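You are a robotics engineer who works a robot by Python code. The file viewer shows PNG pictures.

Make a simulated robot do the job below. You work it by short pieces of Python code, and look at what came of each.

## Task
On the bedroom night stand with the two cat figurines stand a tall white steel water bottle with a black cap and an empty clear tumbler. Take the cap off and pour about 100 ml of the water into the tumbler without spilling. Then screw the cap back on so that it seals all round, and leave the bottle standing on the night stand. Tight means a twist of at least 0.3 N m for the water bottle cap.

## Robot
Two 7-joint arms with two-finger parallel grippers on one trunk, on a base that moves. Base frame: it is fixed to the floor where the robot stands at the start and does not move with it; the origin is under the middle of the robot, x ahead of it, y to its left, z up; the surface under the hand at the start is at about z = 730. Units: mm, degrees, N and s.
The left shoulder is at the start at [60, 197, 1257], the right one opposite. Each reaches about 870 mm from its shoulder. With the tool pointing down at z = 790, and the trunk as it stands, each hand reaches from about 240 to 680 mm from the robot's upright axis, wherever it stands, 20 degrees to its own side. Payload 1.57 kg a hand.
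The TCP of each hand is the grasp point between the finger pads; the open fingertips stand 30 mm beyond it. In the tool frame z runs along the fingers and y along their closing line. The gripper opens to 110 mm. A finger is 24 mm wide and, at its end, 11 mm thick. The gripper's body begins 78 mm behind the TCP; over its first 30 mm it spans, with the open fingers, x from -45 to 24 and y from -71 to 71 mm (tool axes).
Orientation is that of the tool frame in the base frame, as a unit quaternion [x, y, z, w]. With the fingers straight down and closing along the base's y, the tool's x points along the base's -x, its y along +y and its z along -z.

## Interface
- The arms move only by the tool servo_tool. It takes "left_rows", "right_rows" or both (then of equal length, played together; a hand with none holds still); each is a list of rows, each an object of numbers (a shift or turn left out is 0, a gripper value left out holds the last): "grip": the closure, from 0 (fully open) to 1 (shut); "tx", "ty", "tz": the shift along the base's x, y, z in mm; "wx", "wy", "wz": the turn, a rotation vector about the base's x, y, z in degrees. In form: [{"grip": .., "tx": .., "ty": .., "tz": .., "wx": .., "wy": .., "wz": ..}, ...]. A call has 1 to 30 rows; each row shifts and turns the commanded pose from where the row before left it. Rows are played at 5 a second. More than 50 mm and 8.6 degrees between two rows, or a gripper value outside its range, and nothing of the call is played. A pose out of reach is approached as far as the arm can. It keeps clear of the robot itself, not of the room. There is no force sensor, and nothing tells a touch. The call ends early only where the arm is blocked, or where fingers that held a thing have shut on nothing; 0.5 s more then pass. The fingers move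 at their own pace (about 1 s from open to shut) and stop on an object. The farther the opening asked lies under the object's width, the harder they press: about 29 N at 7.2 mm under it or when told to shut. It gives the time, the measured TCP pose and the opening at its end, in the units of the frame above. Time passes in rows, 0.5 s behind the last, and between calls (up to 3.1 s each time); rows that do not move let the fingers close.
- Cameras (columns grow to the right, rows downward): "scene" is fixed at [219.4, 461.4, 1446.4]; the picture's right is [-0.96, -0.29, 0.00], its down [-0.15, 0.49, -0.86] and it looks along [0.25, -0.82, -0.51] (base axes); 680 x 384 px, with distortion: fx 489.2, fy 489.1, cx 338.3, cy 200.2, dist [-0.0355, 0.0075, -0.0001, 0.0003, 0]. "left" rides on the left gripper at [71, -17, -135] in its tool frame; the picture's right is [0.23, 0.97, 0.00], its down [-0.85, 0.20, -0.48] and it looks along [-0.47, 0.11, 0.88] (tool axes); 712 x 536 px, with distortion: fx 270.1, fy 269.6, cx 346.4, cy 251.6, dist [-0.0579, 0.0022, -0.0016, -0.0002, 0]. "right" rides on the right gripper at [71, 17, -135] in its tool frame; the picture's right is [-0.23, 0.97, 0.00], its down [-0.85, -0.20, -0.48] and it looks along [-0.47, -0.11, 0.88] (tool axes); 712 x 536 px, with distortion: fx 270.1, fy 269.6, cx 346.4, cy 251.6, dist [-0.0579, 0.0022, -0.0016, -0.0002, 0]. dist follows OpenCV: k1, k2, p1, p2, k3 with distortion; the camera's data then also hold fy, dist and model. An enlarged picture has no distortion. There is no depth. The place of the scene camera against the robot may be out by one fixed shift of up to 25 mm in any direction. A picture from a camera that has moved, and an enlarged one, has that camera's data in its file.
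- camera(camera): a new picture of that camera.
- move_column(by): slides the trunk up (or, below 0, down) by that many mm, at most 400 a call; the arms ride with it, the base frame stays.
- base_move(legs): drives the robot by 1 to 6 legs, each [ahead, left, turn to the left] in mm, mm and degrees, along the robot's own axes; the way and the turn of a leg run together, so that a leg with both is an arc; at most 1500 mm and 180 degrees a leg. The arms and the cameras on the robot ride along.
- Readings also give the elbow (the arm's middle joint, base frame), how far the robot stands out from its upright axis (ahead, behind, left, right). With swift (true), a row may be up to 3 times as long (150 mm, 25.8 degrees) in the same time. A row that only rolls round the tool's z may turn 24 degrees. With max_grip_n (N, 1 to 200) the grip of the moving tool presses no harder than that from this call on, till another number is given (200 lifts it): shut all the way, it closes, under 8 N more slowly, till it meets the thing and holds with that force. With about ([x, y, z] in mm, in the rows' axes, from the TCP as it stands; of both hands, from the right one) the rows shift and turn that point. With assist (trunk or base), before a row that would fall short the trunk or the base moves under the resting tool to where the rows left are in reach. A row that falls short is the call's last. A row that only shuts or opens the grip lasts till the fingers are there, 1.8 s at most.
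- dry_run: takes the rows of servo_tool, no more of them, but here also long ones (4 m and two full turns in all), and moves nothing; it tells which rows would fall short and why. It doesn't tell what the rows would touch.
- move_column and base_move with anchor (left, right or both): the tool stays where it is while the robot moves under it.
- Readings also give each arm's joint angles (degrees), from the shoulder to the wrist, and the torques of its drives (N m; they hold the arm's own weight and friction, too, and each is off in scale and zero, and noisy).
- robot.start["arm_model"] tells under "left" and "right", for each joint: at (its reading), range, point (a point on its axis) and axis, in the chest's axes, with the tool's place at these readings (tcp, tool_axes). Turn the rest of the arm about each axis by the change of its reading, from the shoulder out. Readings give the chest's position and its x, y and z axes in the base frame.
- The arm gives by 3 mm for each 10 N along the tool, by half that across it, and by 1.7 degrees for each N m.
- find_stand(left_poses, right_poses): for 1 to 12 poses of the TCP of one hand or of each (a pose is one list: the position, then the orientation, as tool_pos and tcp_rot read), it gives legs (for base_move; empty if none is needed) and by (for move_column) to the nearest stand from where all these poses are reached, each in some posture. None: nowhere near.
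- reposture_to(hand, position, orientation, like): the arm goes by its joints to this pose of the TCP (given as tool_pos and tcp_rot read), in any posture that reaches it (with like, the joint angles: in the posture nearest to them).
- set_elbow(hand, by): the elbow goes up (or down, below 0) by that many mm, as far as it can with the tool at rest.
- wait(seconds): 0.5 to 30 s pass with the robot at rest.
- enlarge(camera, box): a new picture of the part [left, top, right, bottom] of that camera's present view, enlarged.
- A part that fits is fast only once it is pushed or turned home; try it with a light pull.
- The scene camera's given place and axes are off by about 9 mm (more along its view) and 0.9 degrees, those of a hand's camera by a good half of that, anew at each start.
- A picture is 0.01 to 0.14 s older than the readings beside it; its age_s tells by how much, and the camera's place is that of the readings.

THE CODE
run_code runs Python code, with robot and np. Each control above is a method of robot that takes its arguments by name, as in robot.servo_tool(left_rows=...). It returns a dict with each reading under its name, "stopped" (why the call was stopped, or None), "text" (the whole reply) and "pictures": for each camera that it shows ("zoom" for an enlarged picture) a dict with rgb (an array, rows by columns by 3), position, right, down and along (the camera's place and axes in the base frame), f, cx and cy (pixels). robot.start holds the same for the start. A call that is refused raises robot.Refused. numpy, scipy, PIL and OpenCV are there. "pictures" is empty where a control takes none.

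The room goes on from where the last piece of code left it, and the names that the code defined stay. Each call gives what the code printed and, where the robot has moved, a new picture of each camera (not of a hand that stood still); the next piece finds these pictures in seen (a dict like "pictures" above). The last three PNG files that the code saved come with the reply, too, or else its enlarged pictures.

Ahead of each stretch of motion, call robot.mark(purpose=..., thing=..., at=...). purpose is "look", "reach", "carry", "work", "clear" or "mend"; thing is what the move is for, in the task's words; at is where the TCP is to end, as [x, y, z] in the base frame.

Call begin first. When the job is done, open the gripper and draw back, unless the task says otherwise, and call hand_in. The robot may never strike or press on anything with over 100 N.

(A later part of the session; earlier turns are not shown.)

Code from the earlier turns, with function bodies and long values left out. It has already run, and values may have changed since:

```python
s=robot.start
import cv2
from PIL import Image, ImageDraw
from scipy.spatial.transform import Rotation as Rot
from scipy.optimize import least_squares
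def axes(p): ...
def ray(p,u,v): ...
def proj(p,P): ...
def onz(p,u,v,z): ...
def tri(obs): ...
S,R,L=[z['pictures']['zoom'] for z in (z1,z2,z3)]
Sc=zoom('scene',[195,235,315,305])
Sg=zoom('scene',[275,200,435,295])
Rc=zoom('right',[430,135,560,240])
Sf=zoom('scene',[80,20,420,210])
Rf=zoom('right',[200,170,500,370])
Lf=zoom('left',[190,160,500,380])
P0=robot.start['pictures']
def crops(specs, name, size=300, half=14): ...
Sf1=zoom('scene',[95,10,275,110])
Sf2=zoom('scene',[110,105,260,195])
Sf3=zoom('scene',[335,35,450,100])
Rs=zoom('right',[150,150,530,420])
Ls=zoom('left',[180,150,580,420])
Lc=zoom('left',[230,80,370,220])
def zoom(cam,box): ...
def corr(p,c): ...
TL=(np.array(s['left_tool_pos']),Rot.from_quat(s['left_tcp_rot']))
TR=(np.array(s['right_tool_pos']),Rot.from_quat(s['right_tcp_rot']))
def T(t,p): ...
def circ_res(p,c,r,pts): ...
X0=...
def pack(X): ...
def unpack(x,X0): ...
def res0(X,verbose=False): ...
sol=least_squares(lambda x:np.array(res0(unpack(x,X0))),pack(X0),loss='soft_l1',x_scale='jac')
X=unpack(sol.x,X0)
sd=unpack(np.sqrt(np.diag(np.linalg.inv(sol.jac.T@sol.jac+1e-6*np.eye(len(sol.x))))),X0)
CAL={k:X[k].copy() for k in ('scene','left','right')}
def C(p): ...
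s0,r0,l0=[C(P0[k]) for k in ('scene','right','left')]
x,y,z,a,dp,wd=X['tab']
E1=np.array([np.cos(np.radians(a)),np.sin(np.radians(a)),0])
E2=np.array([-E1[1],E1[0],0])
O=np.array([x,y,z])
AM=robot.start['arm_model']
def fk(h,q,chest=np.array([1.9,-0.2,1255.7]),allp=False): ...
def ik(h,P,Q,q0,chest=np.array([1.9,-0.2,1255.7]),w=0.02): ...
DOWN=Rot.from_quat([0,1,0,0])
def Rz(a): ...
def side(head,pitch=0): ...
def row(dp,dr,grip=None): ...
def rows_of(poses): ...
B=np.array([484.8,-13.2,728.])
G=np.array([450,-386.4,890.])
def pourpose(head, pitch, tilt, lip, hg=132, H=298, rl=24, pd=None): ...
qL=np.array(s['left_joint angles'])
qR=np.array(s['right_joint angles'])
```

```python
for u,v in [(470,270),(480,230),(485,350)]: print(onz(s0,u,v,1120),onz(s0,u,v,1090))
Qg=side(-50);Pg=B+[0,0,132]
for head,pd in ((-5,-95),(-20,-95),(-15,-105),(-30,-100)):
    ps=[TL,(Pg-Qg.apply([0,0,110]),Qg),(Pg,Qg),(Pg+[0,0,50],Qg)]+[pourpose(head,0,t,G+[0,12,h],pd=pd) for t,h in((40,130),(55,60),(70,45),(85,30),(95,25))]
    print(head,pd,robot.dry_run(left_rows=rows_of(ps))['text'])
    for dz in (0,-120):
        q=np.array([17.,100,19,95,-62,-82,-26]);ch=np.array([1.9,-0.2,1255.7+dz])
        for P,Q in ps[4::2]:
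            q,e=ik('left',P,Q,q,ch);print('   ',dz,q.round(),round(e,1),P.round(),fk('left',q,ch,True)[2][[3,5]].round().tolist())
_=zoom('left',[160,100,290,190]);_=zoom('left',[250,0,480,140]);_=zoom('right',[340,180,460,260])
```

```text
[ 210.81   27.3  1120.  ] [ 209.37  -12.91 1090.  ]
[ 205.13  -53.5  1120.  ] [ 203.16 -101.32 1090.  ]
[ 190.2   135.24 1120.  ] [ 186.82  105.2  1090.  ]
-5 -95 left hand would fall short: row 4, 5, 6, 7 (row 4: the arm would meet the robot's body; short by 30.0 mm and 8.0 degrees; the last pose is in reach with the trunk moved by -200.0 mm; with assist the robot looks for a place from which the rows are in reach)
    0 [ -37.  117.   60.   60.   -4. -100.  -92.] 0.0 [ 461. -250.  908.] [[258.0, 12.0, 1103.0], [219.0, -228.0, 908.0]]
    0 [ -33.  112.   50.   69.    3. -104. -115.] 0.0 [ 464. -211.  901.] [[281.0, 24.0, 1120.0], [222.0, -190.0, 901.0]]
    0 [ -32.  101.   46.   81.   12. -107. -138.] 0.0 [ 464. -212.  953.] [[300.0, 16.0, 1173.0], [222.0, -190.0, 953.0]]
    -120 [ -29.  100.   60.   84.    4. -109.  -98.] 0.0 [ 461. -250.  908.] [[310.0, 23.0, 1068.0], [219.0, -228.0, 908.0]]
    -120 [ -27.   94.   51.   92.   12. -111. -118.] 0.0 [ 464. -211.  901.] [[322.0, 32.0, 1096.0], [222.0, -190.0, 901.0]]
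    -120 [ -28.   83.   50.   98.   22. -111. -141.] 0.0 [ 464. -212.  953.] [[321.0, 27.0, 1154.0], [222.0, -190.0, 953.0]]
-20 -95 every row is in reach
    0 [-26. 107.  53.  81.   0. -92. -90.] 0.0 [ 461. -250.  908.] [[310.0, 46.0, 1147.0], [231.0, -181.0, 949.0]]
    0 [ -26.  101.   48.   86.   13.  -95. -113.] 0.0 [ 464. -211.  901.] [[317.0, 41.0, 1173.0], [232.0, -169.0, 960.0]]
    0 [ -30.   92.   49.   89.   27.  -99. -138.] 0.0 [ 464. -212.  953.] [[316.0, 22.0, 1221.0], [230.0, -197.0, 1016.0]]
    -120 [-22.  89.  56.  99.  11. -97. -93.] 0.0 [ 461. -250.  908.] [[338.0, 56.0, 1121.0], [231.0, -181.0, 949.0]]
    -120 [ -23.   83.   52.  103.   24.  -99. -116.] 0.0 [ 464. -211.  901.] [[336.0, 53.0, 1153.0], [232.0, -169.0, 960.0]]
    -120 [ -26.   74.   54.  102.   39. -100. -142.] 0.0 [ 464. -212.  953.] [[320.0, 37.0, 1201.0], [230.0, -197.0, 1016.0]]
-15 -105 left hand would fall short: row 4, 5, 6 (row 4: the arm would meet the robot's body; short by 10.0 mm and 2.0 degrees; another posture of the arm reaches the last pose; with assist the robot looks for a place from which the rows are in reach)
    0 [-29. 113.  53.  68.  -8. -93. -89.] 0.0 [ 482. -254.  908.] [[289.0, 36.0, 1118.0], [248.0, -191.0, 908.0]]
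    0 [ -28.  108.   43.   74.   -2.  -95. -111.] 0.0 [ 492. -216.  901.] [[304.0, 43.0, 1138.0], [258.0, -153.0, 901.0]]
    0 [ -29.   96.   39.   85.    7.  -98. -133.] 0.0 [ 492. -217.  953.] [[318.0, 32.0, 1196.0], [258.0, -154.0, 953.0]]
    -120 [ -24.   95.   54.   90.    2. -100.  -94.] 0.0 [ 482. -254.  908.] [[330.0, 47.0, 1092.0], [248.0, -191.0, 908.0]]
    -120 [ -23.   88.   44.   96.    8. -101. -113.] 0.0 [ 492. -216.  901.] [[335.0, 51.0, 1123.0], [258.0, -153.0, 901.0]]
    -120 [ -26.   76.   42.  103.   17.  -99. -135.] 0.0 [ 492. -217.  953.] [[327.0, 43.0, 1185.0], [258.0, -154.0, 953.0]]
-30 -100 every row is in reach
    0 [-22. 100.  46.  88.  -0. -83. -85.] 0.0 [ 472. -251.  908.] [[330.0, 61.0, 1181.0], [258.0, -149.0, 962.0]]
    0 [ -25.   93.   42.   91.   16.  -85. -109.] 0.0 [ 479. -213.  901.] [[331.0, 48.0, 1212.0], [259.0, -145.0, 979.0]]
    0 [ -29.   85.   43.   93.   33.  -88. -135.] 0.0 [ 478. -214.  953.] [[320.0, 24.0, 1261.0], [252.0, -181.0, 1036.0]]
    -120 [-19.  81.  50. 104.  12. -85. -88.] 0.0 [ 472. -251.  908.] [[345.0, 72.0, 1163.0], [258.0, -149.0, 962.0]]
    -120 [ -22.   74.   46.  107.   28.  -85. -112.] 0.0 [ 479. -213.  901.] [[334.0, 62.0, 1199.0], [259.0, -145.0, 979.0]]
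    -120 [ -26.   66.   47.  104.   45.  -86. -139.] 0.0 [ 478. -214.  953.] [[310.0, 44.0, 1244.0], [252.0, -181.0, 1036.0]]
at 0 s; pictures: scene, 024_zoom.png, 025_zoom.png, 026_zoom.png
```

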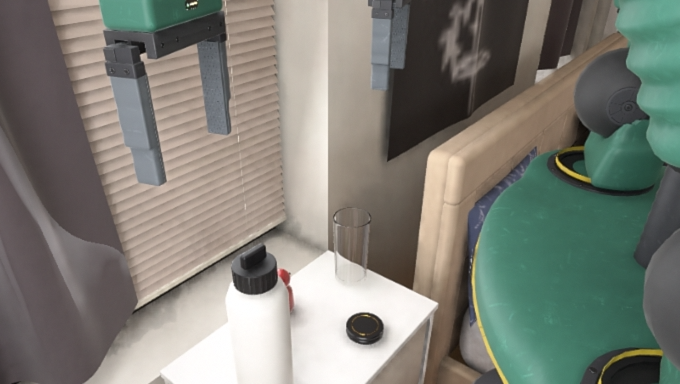

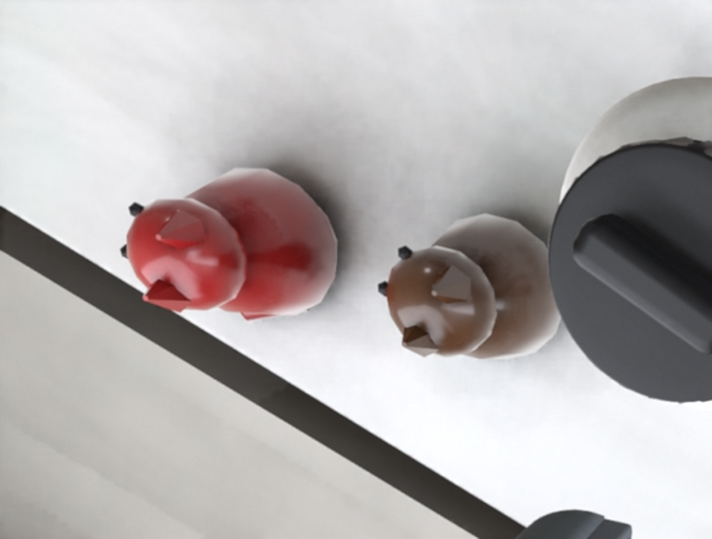

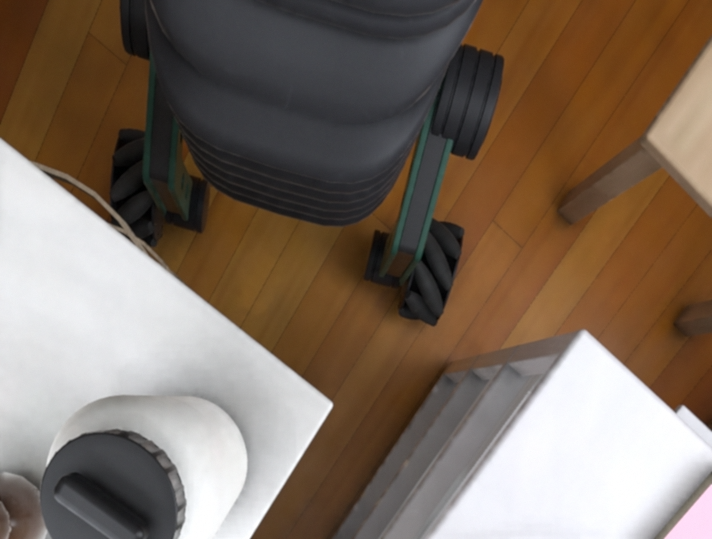

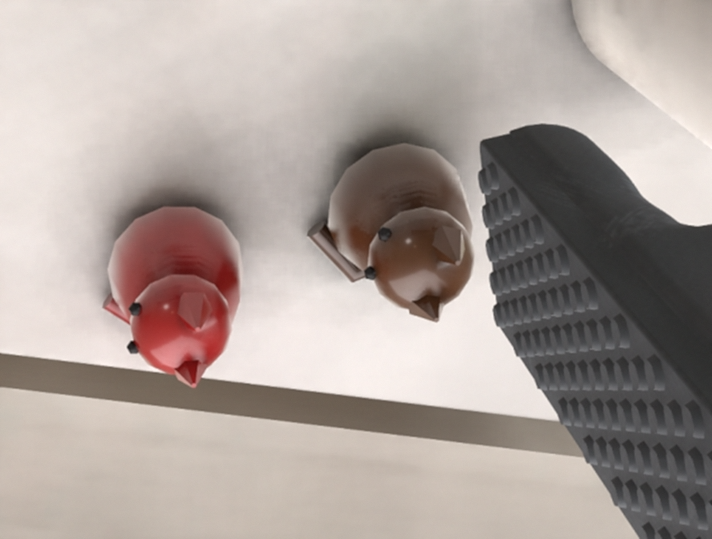

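```python
def ease(n,ramp=0.25):
    t=(np.arange(n)+0.5)/n; v=np.minimum(1,np.minimum(t,1-t)/ramp); return np.r_[0,np.cumsum(v)/v.sum()]
def bez(pts,u):
    pts=[np.array(p,float) for p in pts]
    while len(pts)>1: pts=[a*(1-u)+b*u for a,b in zip(pts[:-1],pts[1:])]
    return pts[0]
def slerp(Q0,Q1,u): return Rot.from_rotvec((Q1*Q0.inv()).as_rotvec()*u)*Q0
def hand_pts(w=110,h='left'):
    p=[[x,sg*y,z] for sg in(-1,1) for x in(-12,12) for y in(w/2,w/2+18) for z in np.linspace(-78,30,7)]
    p+=[[x,y,z] for x in(-45,30) for y in np.linspace(-78,78,7) for z in(-78,-120,-170)]
    p+=[[x,y,z] for x in(60,105) for y in(-45,0,45) for z in(-115,-175)]
    p+=[[55*np.cos(a),55*np.sin(a),z] for a in np.linspace(0,6.28,9) for z in(-200,-290)]
    return np.array(p,float)
def cyl_clear(W,c,r,ztop):
    dr=np.linalg.norm(W[:,:2]-np.array(c)[:2],axis=1)-r;dz=W[:,2]-ztop
    return np.where((dr<0)&(dz<0),np.maximum(dr,dz),np.hypot(np.maximum(dr,0),np.maximum(dz,0))).min()
HG=130;Qg=side(-50);Pg=B+[0,0,HG];Ppre=Pg-Qg.apply([0,0,95])
us=ease(24,0.2)
pl=[(bez([TL[0],[430,140,1130],[365,130,865],Ppre],u),slerp(TL[1],Qg,min(1,u*1.1))) for u in us]
Ph=np.array([B[0],B[1],1105])
pr=[(bez([TR[0],[400,-230,1255],[B[0],B[1]-10,1220],Ph],u),Rz(-142*u)*slerp(TR[1],DOWN,u)) for u in us]
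for a,b in zip(pl[::2],pr[::2]):
    Wl,Wr=T(a,hand_pts()),T(b,hand_pts())
    print(a[0].round(),b[0].round(),round(cyl_clear(Wl,B,45,1056)),round(cyl_clear(Wr,B,31,1056)),round(Wl[:,2].min()),round(np.linalg.norm(Wl[:,None]-Wr[None],axis=2).min()))
rl,rr=rows_of(pl),rows_of(pr)
def mx(rs): return max(np.linalg.norm([r['tx'],r['ty'],r['tz']]) for r in rs),max(np.linalg.norm([r['wx'],r['wy'],r['wz']]) for r in rs)
print(mx(rl),mx(rr))
print(robot.dry_run(left_rows=rl,right_rows=rr)['text'])
```

```text
[ 493.   80. 1264.] [ 366. -263. 1259.] 178 246 1234 193
[ 489.   84. 1255.] [ 368. -260. 1259.] 170 243 1224 196
[ 476.   94. 1226.] [ 376. -250. 1257.] 143 232 1191 204
[ 458.  107. 1177.] [ 390. -228. 1253.] 99 212 1137 198
[ 440.  115. 1123.] [ 405. -199. 1246.] 59 188 1080 185
[ 425.  119. 1067.] [ 422. -165. 1237.] 36 166 1024 199
[ 413.  119. 1013.] [ 438. -129. 1224.] 50 147 972 231
[404. 114. 963.] [ 453.  -95. 1207.] 61 127 922 220
[401. 106. 920.] [ 467.  -63. 1186.] 65 105 854 222
[403.  93. 887.] [ 477.  -37. 1162.] 64 79 798 233
[411.  77. 865.] [ 483.  -20. 1133.] 56 52 760 228
[420.  64. 859.] [ 485.  -14. 1112.] 45 36 754 208
[424.  60. 858.] [ 485.  -13. 1105.] 40 32 753 199
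(np.float64(29.03621320742784), np.float64(5.75124173991619)) (np.float64(20.83512340933524), np.float64(7.392629536396079))
left hand would fall short: row 10, 11, 12, 13, 14, 15, 16, 17, 18 (row 10: joint 4 at its end (1 is at the shoulder); short by 13.0 mm and 3.0 degrees; another posture of the arm reaches the last pose; with assist the robot looks for a place from which the rows are in reach)
at 0 s; pictures: scene
```

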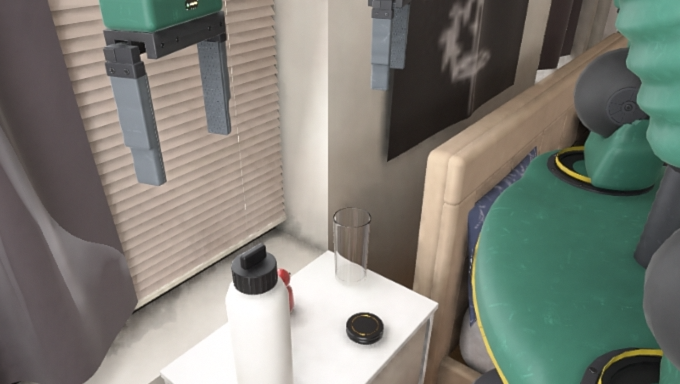

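```python
HEAD=-58;Qg=side(HEAD);Ppre=Pg-Qg.apply([0,0,95])
pl=[(bez([TL[0],[490,150,1130],[405,140,868],Ppre],u),slerp(TL[1],Qg,u**1.15)) for u in us]
for a,b in zip(pl[::2],pr[::2]):
    Wl,Wr=T(a,hand_pts()),T(b,hand_pts())
    print(a[0].round(),round(np.linalg.norm(T(a,[0,0,-243])-[60,197,1257])),round(cyl_clear(Wl,B,45,1056)),round(Wl[:,2].min()),round(np.linalg.norm(Wl[:,None]-Wr[None],axis=2).min()))
rl=rows_of(pl);print(mx(rl))
print(robot.dry_run(left_rows=rl,right_rows=rr)['text'])
print('curtain',[onz(l0,u,v,750).round() for u,v in((250,252),(312,255))],[onz(s0,u,v,750).round() for u,v in((135,310),(90,380))])
```

```text
[ 493.   80. 1264.] 514 178 1234 193
[ 492.   85. 1255.] 504 169 1224 197
[ 490.   97. 1226.] 470 142 1192 210
[ 484.  111. 1178.] 411 98 1138 202
[ 474.  121. 1123.] 350 51 1080 195
[ 463.  127. 1068.] 301 20 1023 184
[ 452.  127. 1014.] 276 28 969 211
[441. 123. 965.] 285 37 922 211
[433. 115. 922.] 322 45 877 202
[429. 102. 888.] 375 47 818 207
[429.  85. 866.] 430 45 776 212
[433.  72. 859.] 464 42 757 204
[434.  67. 858.] 475 40 753 199
(np.float64(28.3514553093641), np.float64(6.04837212396655))
every row is in reach
curtain [array([ 831., -120.,  750.]), array([800.,  49., 750.])] [array([ 827., -126.,  750.]), array([791.,  44., 750.])]
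at 0 s; pictures: scene
```

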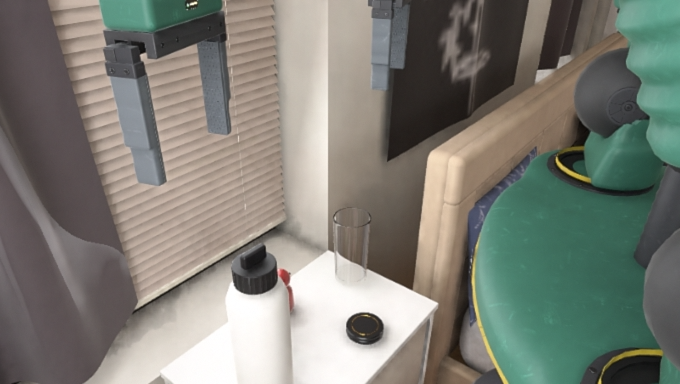

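```python
pl=[(bez([TL[0],[490,162,1130],[408,148,868],Ppre],u),slerp(TL[1],Qg,u**1.15)) for u in us];rl=rows_of(pl)
d=robot.dry_run(left_rows=rl,right_rows=rr)['text'];print(d);assert 'every row' in d
def show(r):
    print('t',r['time'],'stopped',r['stopped'],'chest',r.get('chest position'))
    for h in('left','right'):
        if h+'_tool_pos' in r: print(h,r[h+'_tool_pos'],r[h+'_tcp_rot'],'w',r[h+'_gripper_width'],'\n   q',r[h+'_joint angles'],'\n   tau',r[h+'_joint torques'],'elbow',r[h+'_elbow'])
def pose(r,h): return np.array(r[h+'_tool_pos']),Rot.from_quat(r[h+'_tcp_rot'])
robot.mark(purpose='reach',thing='water bottle and its cap',at=[float(v) for v in Pg])
r1=robot.servo_tool(left_rows=rl,right_rows=rr);show(r1)
CL,CR=pl[-1],pr[-1]
print(CL[0],CR[0]);print(r1['text'])
```

```text
every row is in reach
t 6.3 stopped None chest [2.3, 1.5, 1254.2]
left [433.2, 70.4, 859.0] [0.343, 0.618, -0.343, 0.618] w 110.2 
   q [97.6, 136.6, 46.5, 95.3, -19.4, 35.8, -133.6] 
   tau [-0.02, -5.57, 2.29, 5.01, 0.71, 0.93, 0.17] elbow [60.3, 391.7, 1014.7]
right [484.1, -11.3, 1105.7] [0.946, 0.325, -0.003, 0.001] w 109.9 
   q [-27.7, 31.0, -5.6, 95.0, 3.4, 54.5, 162.9] 
   tau [-0.77, -14.29, -0.31, -5.37, -0.05, -0.06, 0.03] elbow [230.8, -109.0, 1505.9]
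[434.46  67.36 858.  ] [ 484.8  -13.2 1105. ]
time: 6.3
left_tool_pos: [433.2, 70.4, 859.0]
left_tcp_rot: [0.343, 0.618, -0.343, 0.618]
left_gripper_width: 110.2
left_joint angles: [97.6, 136.6, 46.5, 95.3, -19.4, 35.8, -133.6]
left_joint torques: [-0.02, -5.57, 2.29, 5.01, 0.71, 0.93, 0.17]
left_elbow: [60.3, 391.7, 1014.7]
right_tool_pos: [484.1, -11.3, 1105.7]
right_tcp_rot: [0.946, 0.325, -0.003, 0.001]
right_gripper_width: 109.9
right_joint angles: [-27.7, 31.0, -5.6, 95.0, 3.4, 54.5, 162.9]
right_joint torques: [-0.77, -14.29, -0.31, -5.37, -0.05, -0.06, 0.03]
right_elbow: [230.8, -109.0, 1505.9]
left joints allow a turn about the tool's z of: [0.0, -360.0]
right joints allow a turn about the tool's z of: [10.0, -360.0]
trunk travel left (down, up): [-752.0, 238.0]
robot x, y, heading: [-1.0, 0.4, -0.1]
stands out: [574.0, 324.0, 475.0, 292.0]
chest position: [2.3, 1.5, 1254.2]
chest axes: [[1.0, 0.0, -0.0017], [0.0, 1.0, -0.0013], [0.0017, 0.0013, 1.0]]
at 6 s; pictures: scene, right, left
```

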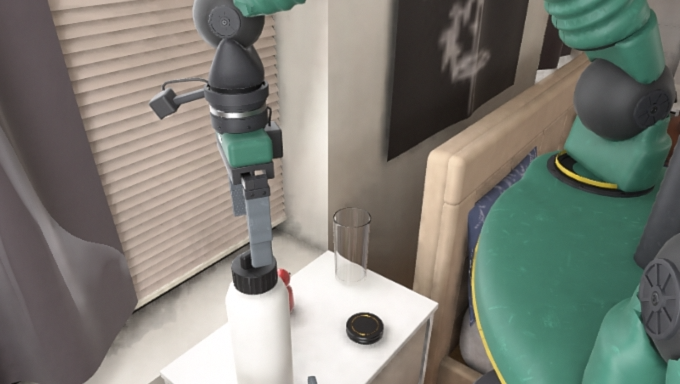

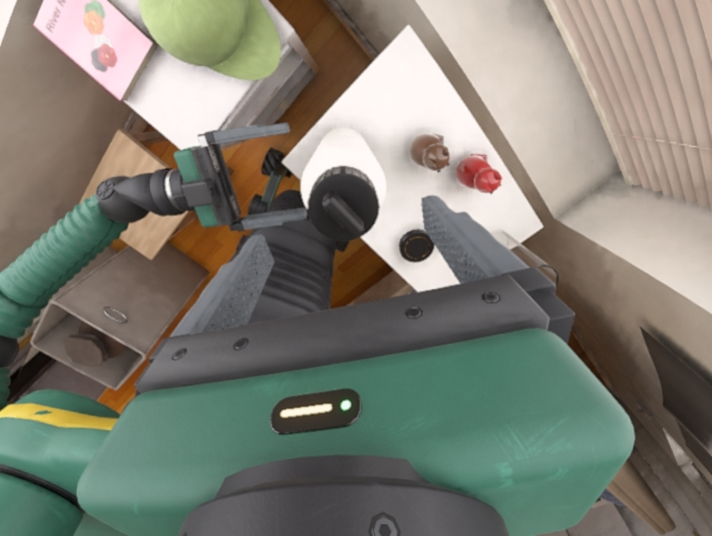

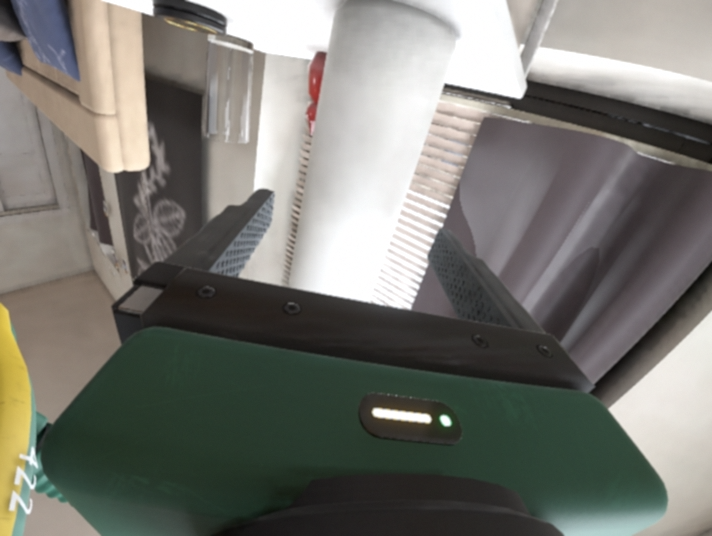

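```python
def tagged(d):
    for k in d: d[k]['cam']=k
    return d
P1=tagged(dict(seen))
CL=pose(r1,'left');CR=pose(r1,'right')
def testpour(start,combos=((-20,-95),(-15,-105),(-30,-100),(-30,-115))):
  for head,pd in combos:
    ps=[start,(Pg,Qg),(Pg+[0,0,50],Qg)]+[pourpose(head,0,t,G+[0,12,h],pd=pd) for t,h in((40,130),(55,60),(70,45),(85,30),(95,25))]
    print(head,pd,robot.dry_run(left_rows=rows_of(ps))['text'])
testpour(CL)
def overlay(p,circles,name,pts=[]):
    im=Image.fromarray(p['rgb']).copy();d=ImageDraw.Draw(im);q=C(p)
    for c,r in circles:
        th=np.linspace(0,2*np.pi,48,endpoint=False)
        for u,v in proj(q,np.c_[c[0]+r*np.cos(th),c[1]+r*np.sin(th),np.full(48,c[2])]): d.ellipse([u-1,v-1,u+1,v+1],fill=(255,0,0))
    for P in pts:
        u,v=proj(q,P)[0];d.ellipse([u-2,v-2,u+2,v+2],fill=(0,255,0))
    im.save(name)
R1=zoom('right',[270,120,430,250]);L1=zoom('left',[180,0,540,310]);L1g=zoom('left',[170,20,290,150])
cap=X['cap']
overlay(R1,[(cap[:3],cap[3]),([cap[0],cap[1],cap[4]],cap[3]),(B,44.3),(B+[0,0,245],44.3)],'a.png')
overlay(L1,[(B,44.3),(B+[0,0,100],44.3),(B+[0,0,200],44.3)],'b.png')
overlay(L1g,[(G,40.2),([G[0],G[1],741],32.5)],'c.png')
```

```text
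-20 -95 left hand would fall short: row 3, 4, 5, 6, 7 (row 3: the arm would meet the robot's body; short by 227.0 mm and 52.0 degrees; the last pose is in reach with the trunk moved by -50.0 mm; with assist the robot looks for a place from which the rows are in reach)
-15 -105 left hand would fall short: row 3, 4, 5, 6, 7 (row 3: the arm would meet the robot's body; short by 229.0 mm and 56.0 degrees; another posture of the arm reaches the last pose; with assist the robot looks for a place from which the rows are in reach)
-30 -100 left hand would fall short: row 3, 4, 5, 6, 7 (row 3: the arm would meet the robot's body; short by 219.0 mm and 44.0 degrees; another posture of the arm reaches the last pose; with assist the robot looks for a place from which the rows are in reach)
-30 -115 left hand would fall short: row 3, 4, 5, 6, 7 (row 3: the arm would meet the robot's body; short by 228.0 mm and 44.0 degrees; another posture of the arm reaches the last pose; with assist the robot looks for a place from which the rows are in reach)
at 6 s; pictures: scene, a.png, b.png, c.png
```

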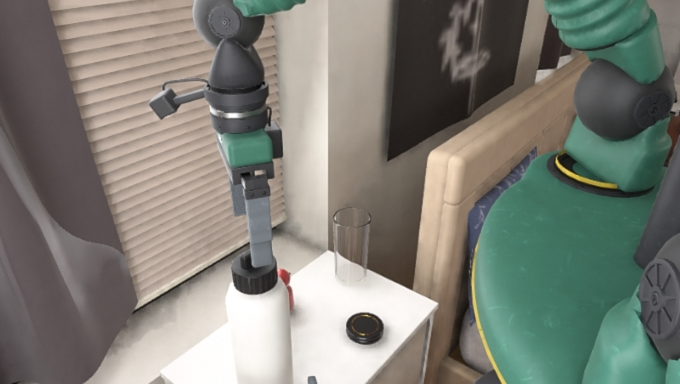

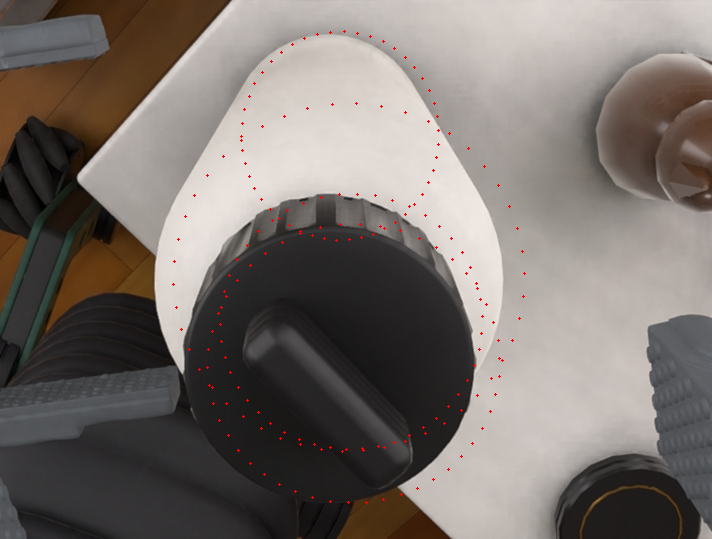

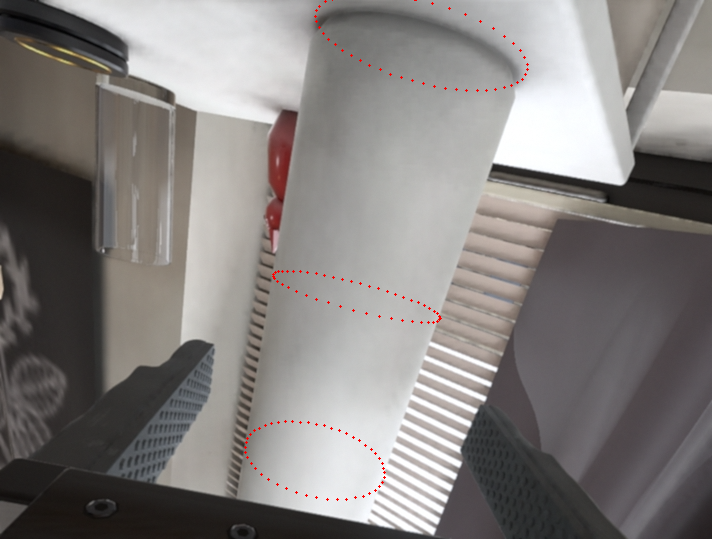

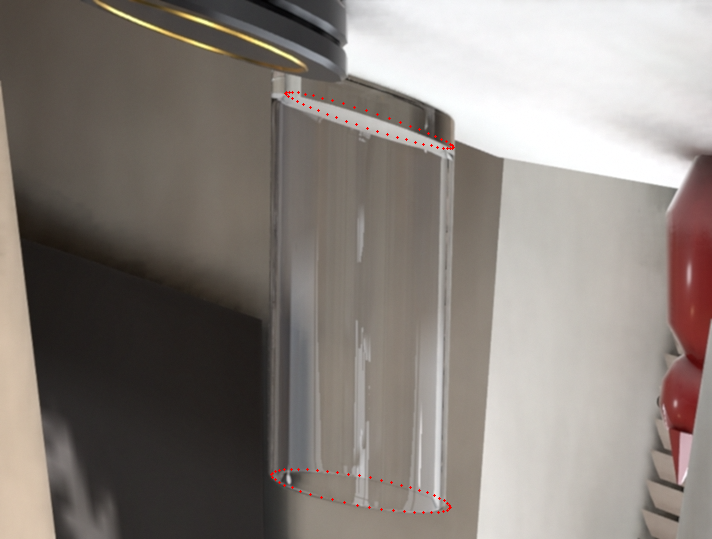

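```python
for name,mid in dict(yawfirst=[(Pg+[0,0,40],side(-20))],fwd=[(Pg+[60,-30,130],side(-30))],high=[(Pg+[0,-40,140],side(-30))],yaw0=[(Pg+[0,-40,40],side(0))]).items():
    ps=[CL,(Pg,Qg),(Pg+[0,0,30],Qg)]+mid+[pourpose(-30,0,t,G+[0,12,h],pd=-100) for t,h in((40,130),(55,60),(70,45),(85,30),(95,25))]
    print(name,robot.dry_run(left_rows=rows_of(ps))['text'])
S1=zoom('scene',[160,170,380,300]);R1t=zoom('right',[190,10,570,290])
Image.fromarray(R1['rgb']).save('a.png');Image.fromarray(R1t['rgb']).save('b.png')
overlay(S1,[],'c.png',pts=[T(CR,[x,y,30]) for x in(-11,11) for y in(-66,-55,55,66)])
```

```text
yawfirst left hand would fall short: row 3, 4, 5, 6, 7, 8 (row 3: the arm would meet the robot's body; short by 9.0 mm and 34.0 degrees; another posture of the arm reaches the last pose; with assist the robot looks for a place from which the rows are in reach)
fwd left hand would fall short: row 3, 4, 5, 6, 7, 8 (row 3: the arm would meet the robot's body; short by 100.0 mm and 23.0 degrees; another posture of the arm reaches the last pose; with assist the robot looks for a place from which the rows are in reach)
high left hand would fall short: row 3, 4, 5, 6, 7, 8 (row 3: the arm would meet the robot's body; short by 98.0 mm and 23.0 degrees; another posture of the arm reaches the last pose; with assist the robot looks for a place from which the rows are in reach)
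yaw0 left hand would fall short: row 3, 4, 5, 6, 7, 8 (row 3: the arm would meet the robot's body; short by 39.0 mm and 55.0 degrees; another posture of the arm reaches the last pose; with assist the robot looks for a place from which the rows are in reach)
at 6 s; pictures: scene, a.png, b.png, c.png
```

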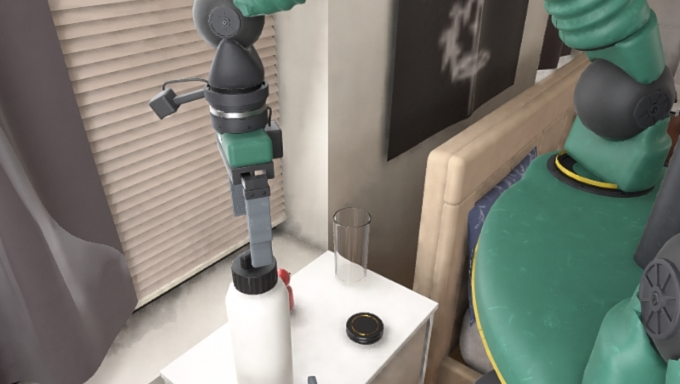

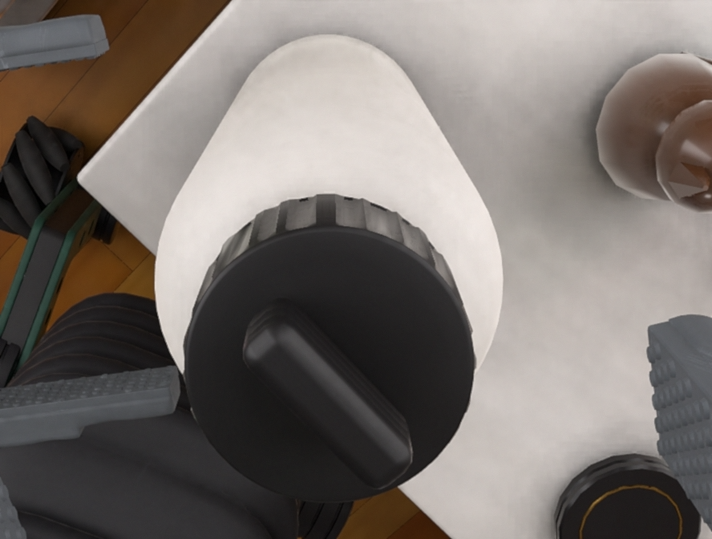

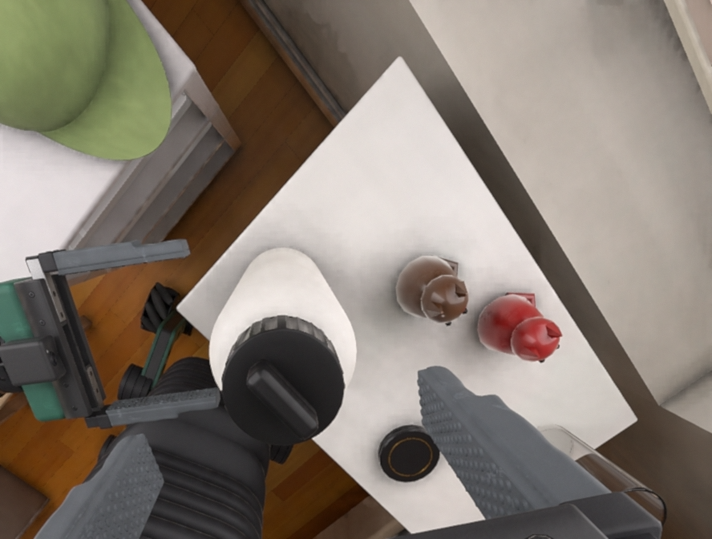

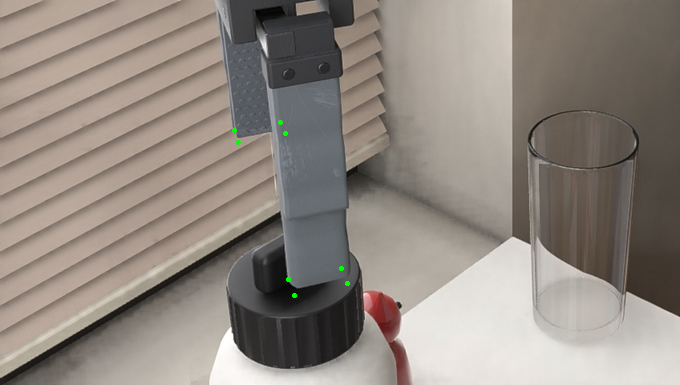

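```python
robot.mark(purpose='reach',thing='water bottle',at=[float(v) for v in Pg])
r2=robot.set_elbow(hand='left',by=150);show(r2)
CL=pose(r2,'left');CR=pose(r2,'right')
testpour(CL)
L2=zoom('left',[180,0,540,310]);R2=zoom('right',[190,100,430,260])
overlay(L2,[(B,44.3),(B+[0,0,100],44.3),(B+[0,0,200],44.3)],'b.png')
overlay(R2,[],'c.png',pts=[T(CL,[x,y,30]) for x in(-11,11) for y in(-66,-55,55,66)])
```

```text
t 7.5 stopped None chest [2.7, 1.9, 1255.1]
left [433.1, 70.5, 858.7] [0.343, 0.618, -0.343, 0.618] w 110.2 
   q [76.9, 121.6, 39.3, 95.1, 30.5, 38.2, -170.3] 
   tau [0.61, -8.12, 2.77, 3.56, 0.25, 1.5, 0.11] elbow [139.4, 435.9, 1072.7]
right [484.6, -11.2, 1105.4] [0.946, 0.325, -0.003, 0.001] w 109.9 
   q [-27.8, 31.1, -5.6, 95.1, 3.4, 54.3, 162.9] 
   tau [-0.38, -14.49, -0.17, -5.52, -0.01, 0.12, 0.0] elbow [230.8, -109.0, 1505.9]
-20 -95 left hand would fall short: row 3, 4, 5, 6, 7 (row 3: the arm would meet the robot's body; short by 227.0 mm and 52.0 degrees; the last pose is in reach with the trunk moved by -50.0 mm; with assist the robot looks for a place from which the rows are in reach)
-15 -105 left hand would fall short: row 3, 4, 5, 6, 7 (row 3: the arm would meet the robot's body; short by 229.0 mm and 56.0 degrees; another posture of the arm reaches the last pose; with assist the robot looks for a place from which the rows are in reach)
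-30 -100 left hand would fall short: row 3, 4, 5, 6, 7 (row 3: the arm would meet the robot's body; short by 219.0 mm and 44.0 degrees; another posture of the arm reaches the last pose; with assist the robot looks for a place from which the rows are in reach)
-30 -115 left hand would fall short: row 3, 4, 5, 6, 7 (row 3: the arm would meet the robot's body; short by 228.0 mm and 44.0 degrees; another posture of the arm reaches the last pose; with assist the robot looks for a place from which the rows are in reach)
at 8 s; pictures: scene, left, b.png, c.png
```

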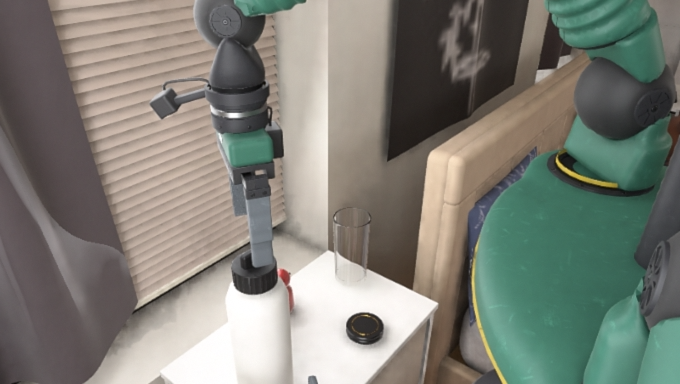

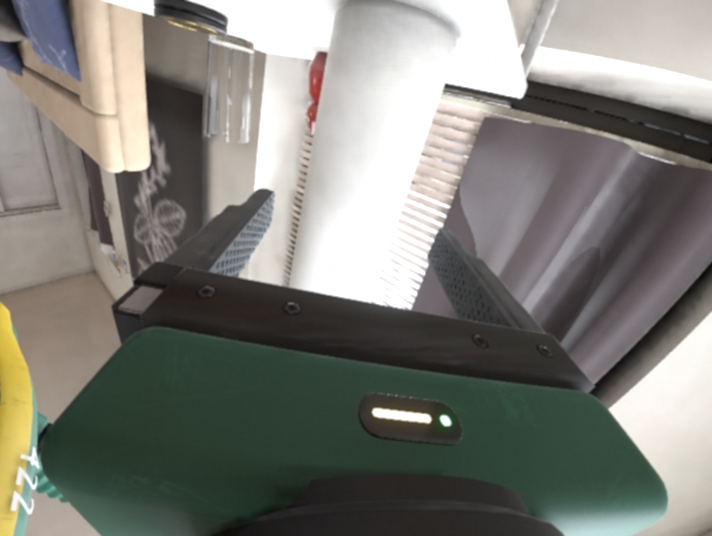

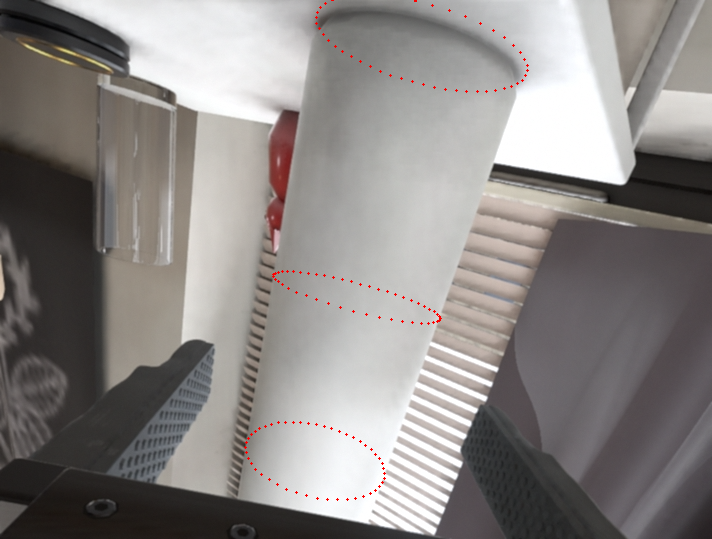

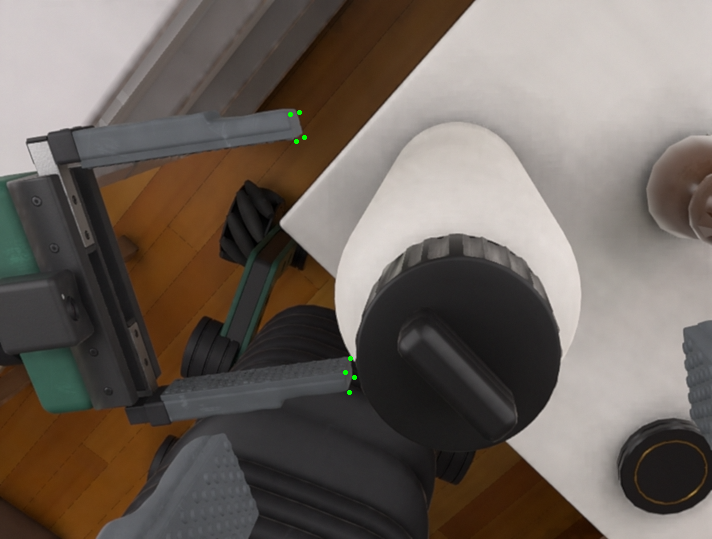

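```python
q0=np.array(r2['left_joint angles']);ch=np.array(r2['chest position'])
print(fk('left',q0,ch)[0],CL[0])
def table_clear(W):
    a=(W-O)@E1;b=(W-O)@E2
    return np.sqrt(np.maximum(0,np.maximum(-a,a-dp))**2+np.maximum(0,np.maximum(-b,b-wd))**2+np.maximum(0,W[:,2]-728)**2).min()
Wr=T(CR,hand_pts())
for head,back,up in((-58,95,0),(-58,120,20),(-70,110,10),(-45,110,10)):
  for like in([25,105,20,95,-80,-80,-5],[45,108,28,95,-110,-60,8]):
    Qt=side(head);Pt=Pg-Qt.apply([0,0,back])+[0,0,up]
    q1,e=ik('left',Pt,Qt,np.array(like,float),ch)
    out=[]
    for u in np.linspace(0,1,21):
        t=fk('left',q0+(q1-q0)*u,ch);W=T(t,hand_pts());out.append(np.r_[t[0],cyl_clear(W,B,45,1056),table_clear(W),np.linalg.norm(W[:,None]-Wr[None],axis=2).min()])
    out=np.array(out);print(head,back,up,q1.round(),round(e,1),'min clear',out[:,3:].min(0).round());print(out[[5,10,15]].round().tolist())
```

```text
[433.68  70.98 861.43] [433.1  70.5 858.7]
-58 95 0 [ 29. 101.   9.  94. -86. -82. -16.] 0.0 min clear [ 23.   0. 197.]
[[346.0, 83.0, 695.0, 70.0, 0.0, 287.0], [383.0, 168.0, 642.0, 139.0, 74.0, 293.0], [463.0, 154.0, 720.0, 64.0, 5.0, 288.0]]
-58 95 0 [  53.  108.   26.   94. -110.  -58.  -12.] 0.0 min clear [ 19.   0. 197.]
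[[373.0, 79.0, 729.0, 54.0, 0.0, 278.0], [409.0, 144.0, 680.0, 100.0, 38.0, 288.0], [471.0, 139.0, 743.0, 45.0, 0.0, 276.0]]
-58 120 20 [ 32.  97.   7. 100. -88. -84. -17.] 0.0 min clear [ 25.   0. 190.]
[[342.0, 87.0, 698.0, 75.0, 4.0, 288.0], [376.0, 177.0, 651.0, 151.0, 85.0, 297.0], [452.0, 167.0, 735.0, 81.0, 14.0, 288.0]]
-58 120 20 [  56.  104.   24.  100. -111.  -59.  -13.] 0.0 min clear [ 27.   0. 190.]
[[370.0, 84.0, 733.0, 60.0, 0.0, 279.0], [403.0, 154.0, 689.0, 112.0, 47.0, 289.0], [462.0, 155.0, 758.0, 63.0, 10.0, 273.0]]
-70 110 10 [ 26.  98.   5.  84. -97. -85.  -2.] 0.0 min clear [ 27.   0. 197.]
[[349.0, 109.0, 676.0, 95.0, 24.0, 301.0], [410.0, 218.0, 635.0, 161.0, 89.0, 309.0], [501.0, 189.0, 734.0, 89.0, 53.0, 301.0]]
-70 110 10 [  46.  103.   23.   84. -120.  -66.    4.] 0.0 min clear [ 29.   4. 197.]
[[379.0, 106.0, 707.0, 78.0, 23.0, 289.0], [444.0, 197.0, 670.0, 119.0, 49.0, 303.0], [516.0, 177.0, 760.0, 74.0, 45.0, 282.0]]
-45 110 10 [ 32. 104.  10. 107. -76. -86. -32.] 0.0 min clear [ 18.   0. 197.]
[[340.0, 61.0, 710.0, 55.0, 0.0, 275.0], [354.0, 128.0, 656.0, 120.0, 51.0, 281.0], [418.0, 125.0, 725.0, 68.0, 8.0, 276.0]]
-45 110 10 [ 61. 112.  23. 107. -97. -59. -34.] 0.0 min clear [ 21.   0. 197.]
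[[362.0, 60.0, 745.0, 40.0, 0.0, 270.0], [372.0, 105.0, 694.0, 88.0, 28.0, 281.0], [420.0, 110.0, 744.0, 56.0, 2.0, 270.0]]
at 8 s; pictures: none, as the robot has not moved
```

```python
import time
def pourtest_rows(start,head=-30,pd=-100):
    return rows_of([start,(Pg,Qg),(Pg+[0,0,50],Qg)]+[pourpose(head,0,t,G+[0,12,h],pd=pd) for t,h in((40,130),(70,45),(95,25))])
t0=time.time()
for pitch in (40,50,60):
  for h1,h2 in((-58,-58),(-45,-58),(-45,-70),(-58,-75),(-35,-58),(-68,-68)):
    ps=[CL,(CL[0],side(h1,pitch*0.8)),(CL[0],side((h1+h2)/2,pitch)),(CL[0],side(h2,pitch*0.7)),(CL[0],Qg)]
    a=robot.dry_run(left_rows=rows_of(ps)+pourtest_rows(ps[-1]))
    print(pitch,h1,h2,a['text'][:150])
print(time.time()-t0,a.keys())
```

```text
40 -58 -58 left hand would fall short: row 7, 8, 9 (row 7: the arm would meet the robot's body; short by 218.0 mm and 44.0 degrees; another posture of the arm re
40 -45 -58 left hand would fall short: row 7, 8, 9 (row 7: the arm would meet the robot's body; short by 218.0 mm and 44.0 degrees; another posture of the arm re
40 -45 -70 left hand would fall short: row 7, 8, 9 (row 7: the arm would meet the robot's body; short by 219.0 mm and 44.0 degrees; another posture of the arm re
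40 -58 -75 left hand would fall short: row 7, 8, 9 (row 7: the arm would meet the robot's body; short by 217.0 mm and 44.0 degrees; another posture of the arm re
40 -35 -58 left hand would fall short: row 7, 8, 9 (row 7: the arm would meet the robot's body; short by 218.0 mm and 44.0 degrees; another posture of the arm re
40 -68 -68 left hand would fall short: row 7, 8, 9 (row 7: the arm would meet the robot's body; short by 218.0 mm and 44.0 degrees; another posture of the arm re
50 -58 -58 left hand would fall short: row 7, 8, 9 (row 7: the arm would meet the robot's body; short by 219.0 mm and 44.0 degrees; another posture of the arm re
50 -45 -58 left hand would fall short: row 7, 8, 9 (row 7: the arm would meet the robot's body; short by 219.0 mm and 44.0 degrees; another posture of the arm re
50 -45 -70 left hand would fall short: row 7, 8, 9 (row 7: the arm would meet the robot's body; short by 218.0 mm and 44.0 degrees; another posture of the arm re
50 -58 -75 left hand would fall short: row 7, 8, 9 (row 7: the arm would meet the robot's body; short by 218.0 mm and 44.0 degrees; another posture of the arm re
50 -35 -58 left hand would fall short: row 7, 8, 9 (row 7: the arm would meet the robot's body; short by 220.0 mm and 44.0 degrees; another posture of the arm re
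50 -68 -68 left hand would fall short: row 7, 8, 9 (row 7: the arm would meet the robot's body; short by 219.0 mm and 44.0 degrees; another posture of the arm re
60 -58 -58 left hand would fall short: row 7, 8, 9 (row 7: the arm would meet the robot's body; short by 220.0 mm and 44.0 degrees; another posture of the arm re
60 -45 -58 left hand would fall short: row 7, 8, 9 (row 7: the arm would meet the robot's body; short by 220.0 mm and 44.0 degrees; another posture of the arm re
60 -45 -70 left hand would fall short: row 7, 8, 9 (row 7: the arm would meet the robot's body; short by 218.0 mm and 44.0 degrees; another posture of the arm re
60 -58 -75 left hand would fall short: row 7, 8, 9 (row 7: the arm would meet the robot's body; short by 219.0 mm and 44.0 degrees; another posture of the arm re
60 -35 -58 left hand would fall short: row 7, 8, 9 (row 7: the arm would meet the robot's body; short by 219.0 mm and 44.0 degrees; another posture of the arm re
60 -68 -68 left hand would fall short: row 7, 8, 9 (row 7: the arm would meet the robot's body; short by 219.0 mm and 44.0 degrees; another posture of the arm re
8.132427453994751 dict_keys(['stopped', 'text', 'left hand would fall short', 'pictures'])
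at 8 s; pictures: scene
```

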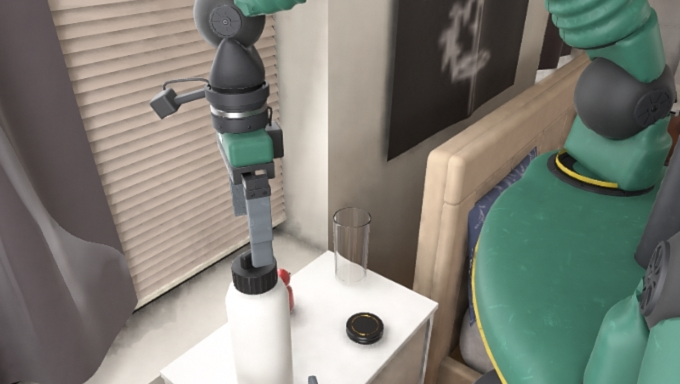

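```python
def fkJ(h,q,chest):
    m=AM[h];Rm=np.eye(3);t=np.zeros(3);pts=[];ax=[]
    for i in range(7):
        a=np.array(m['axis'][i]);p=np.array(m['point'][i]);pts.append(Rm@p+t+chest);ax.append(Rm@a)
        Ri=cv2.Rodrigues(a*np.radians(q[i]-m['at'][i]))[0];t=Rm@(p-Ri@p)+t;Rm=Rm@Ri
    P=Rm@np.array(m['tcp'])+t+chest;M=Rm@np.array(m['tool_axes']).T
    J=np.array([np.r_[np.cross(a,P-p)/1000,a] for a,p in zip(ax,pts)]).T
    return P,M,J,np.array(pts)
def track(h,q,poses,chest,sub=3,log=False):
    q=np.array(q,float);rg=np.array(AM[h]['range']);out=[]
    for a,b in zip(poses[:-1],poses[1:]):
        n=int(max(np.linalg.norm(b[0]-a[0])/15,np.degrees((b[1]*a[1].inv()).magnitude())/sub))+1
        for u in np.arange(1,n+1)/n:
            Pt=a[0]+(b[0]-a[0])*u;Mt=slerp(a[1],b[1],u).as_matrix()
            for it in range(3):
                P,M,J,_=fkJ(h,q,chest);e=np.r_[(Pt-P)/1000,Rot.from_matrix(Mt@M.T).as_rotvec()]
                q=np.clip(q+np.degrees(J.T@np.linalg.solve(J@J.T+1e-4*np.eye(6),e)),rg[:,0],rg[:,1])
        out.append(q.copy())
    return np.array(out)
print(track('left',qL,pl,ch)[1::2].round())
print(track('right',qR,pr,ch)[-1].round())
Qo=side(-50);print(track('left',qL,[TL,(Pg-Qo.apply([0,0,110]),Qo)],ch).round())
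for pitch,h1,h2 in((60,-58,-58),(60,-35,-58),(75,-35,-58),(75,-68,-30)):
    ps=[CL,(CL[0],side(h1,pitch*0.8)),(CL[0],side((h1+h2)/2,pitch)),(CL[0],side(h2,pitch*0.7)),(CL[0],Qg)]
    print(pitch,h1,h2);print(track('left',q0,ps,ch).round())
```

```text
[[ -13.   19.    2.   85.   -0.   75.   15.]
 [ -11.   16.    2.   95.    1.   64.    9.]
 [  -6.   12.    2.  111.    7.   45.   -3.]
 [   4.   13.    7.  125.   24.   25.  -28.]
 [  43.   26.   45.  135.   65.    3.  -85.]
 [  68.   65.   64.  140.   40.  -24.  -95.]
 [  77.   86.   56.  139.   16.  -24. -102.]
 [  86.  102.   48.  131.   -1.  -13. -111.]
 [  94.  116.   44.  119.  -12.    4. -119.]
 [  98.  128.   43.  106.  -17.   21. -128.]
 [  97.  135.   45.   97.  -18.   32. -133.]
 [  97.  137.   46.   94.  -18.   36. -135.]]
[-28.  31.  -6.  95.   4.  54. 162.]
[[ 129.  146.   33.  101.  -48.   38. -119.]]
60 -58 -58
[[  65.  103.   54.  123.   44.  -28. -161.]
 [  56.   98.   58.  122.   53.  -40. -157.]
 [  69.  105.   52.  122.   41.  -21. -163.]
 [  77.  122.   39.   95.   31.   39. -171.]]
60 -35 -58
[[  91.  139.   54.  130.   21.  -61. -163.]
 [  75.  135.   70.  126.   39.  -73. -172.]
 [  73.  110.   54.  122.   47.  -25. -172.]
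 [  76.  121.   39.   95.   32.   39. -172.]]
75 -35 -58
[[  73.  134.   67.  128.   30.  -75. -155.]
 [  56.  129.   80.  119.   47.  -87. -164.]
 [  70.  114.   62.  123.   51.  -44. -172.]
 [  76.  121.   39.   95.   32.   39. -172.]]
75 -68 -30
[[  42.   80.   46.  119.   60.  -17. -156.]
 [  35.   80.   52.  119.   67.  -41. -136.]
 [  54.  101.   51.  131.   16.  -54. -104.]
 [ 105.  142.   47.   95.  -33.   39. -124.]]
at 8 s; pictures: none, as the robot has not moved
```

```python
def ori(h,p,r=0): return side(h,p)*Rz(r)
def loop(par,n=14):
    h1,p1,r1_,h2,p2,r2_,hf=par[:7]
    Qf=side(hf);Pf=Pg-Qf.apply([0,0,95])
    ps=[]
    for u in np.linspace(0,1,n+1):
        e=bez([[-58,0,0],[h1,p1,r1_],[h2,p2,r2_],[hf,0,0]],u)
        ps.append((bez([CL[0],CL[0]+par[7:10],Pf+par[10:13],Pf],u),ori(*e)))
    return ps
rng=np.random.default_rng(0);found=[];t0=time.time();cnt=0
while time.time()-t0<100:
    par=np.r_[rng.uniform(-130,-20),rng.uniform(20,130),rng.uniform(-50,50),rng.uniform(-110,40),rng.uniform(10,120),rng.uniform(-50,50),rng.uniform(-58,-35),np.zeros(6)]
    ps=loop(par,10);qs=track('left',q0,ps,ch,sub=5);cnt+=1
    P,Q=fk('left',qs[-1],ch)
    if qs[-1][5]<0 and np.linalg.norm(P-ps[-1][0])<2 and (Q*ps[-1][1].inv()).magnitude()<0.02:
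        ln=sum(np.degrees((b[1]*a[1].inv()).magnitude()) for a,b in zip(ps[:-1],ps[1:]));found.append((ln,par,qs[-1]))
found.sort(key=lambda f:f[0]);print(cnt,len(found))
for f in found[:15]: print(round(f[0]),f[1][:7].round(),f[2].round())
```

```text
2773 274
89 [-45.  22. -13.  26.  26.  -6. -49.] [  79.  123.   33.  101. -127.  -37.  -15.]
95 [-22.  39.  15.  15.  36.  31. -38.] [  95.  133.   27.  106. -121.  -31.  -33.]
98 [-68.  32. -37.  35.  34.  33. -37.] [  98.  134.   26.  107. -121.  -30.  -35.]
102 [-41.  28.  25.  24.  46.  45. -37.] [  96.  133.   27.  107. -121.  -31.  -34.]
103 [-42.  33. -47.  23.  18.  26. -54.] [  71.  118.   34.   98. -127.  -42.   -9.]
104 [-85.  46. -48.  23.  31.   3. -36.] [  99.  135.   25.  107. -122.  -30.  -35.]
105 [-36.  56.  43.   3.  22. -37. -36.] [ 102.  136.   25.  107. -125.  -28.  -32.]
108 [-37.  55. -41.  14.  28.  -7. -41.] [  87.  129.   29.  105. -120.  -34.  -29.]
109 [-23.  30. -27.  38.  28.  12. -41.] [  89.  130.   29.  105. -122.  -33.  -28.]
109 [-84.  38.  28.  35.  31.  40. -39.] [  92.  131.   28.  106. -121.  -32.  -31.]
109 [-23.  28.  34.  38.  28.  20. -39.] [  92.  131.   28.  106. -121.  -32.  -31.]
110 [-92.  52.  13.  40.  19.  12. -47.] [  81.  124.   33.  102. -126.  -36.  -18.]
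110 [-84.  68. -18.  33.  13.  48. -39.] [  92.  131.   28.  106. -121.  -32.  -31.]
110 [-42.  20.  45.  30.  27. -41. -45.] [  85.  127.   32.  103. -127.  -33.  -20.]
110 [-22.  23.  -6.  31.  38. -33. -38.] [  96.  133.   27.  106. -123.  -30.  -32.]
at 8 s; pictures: none, as the robot has not moved
```

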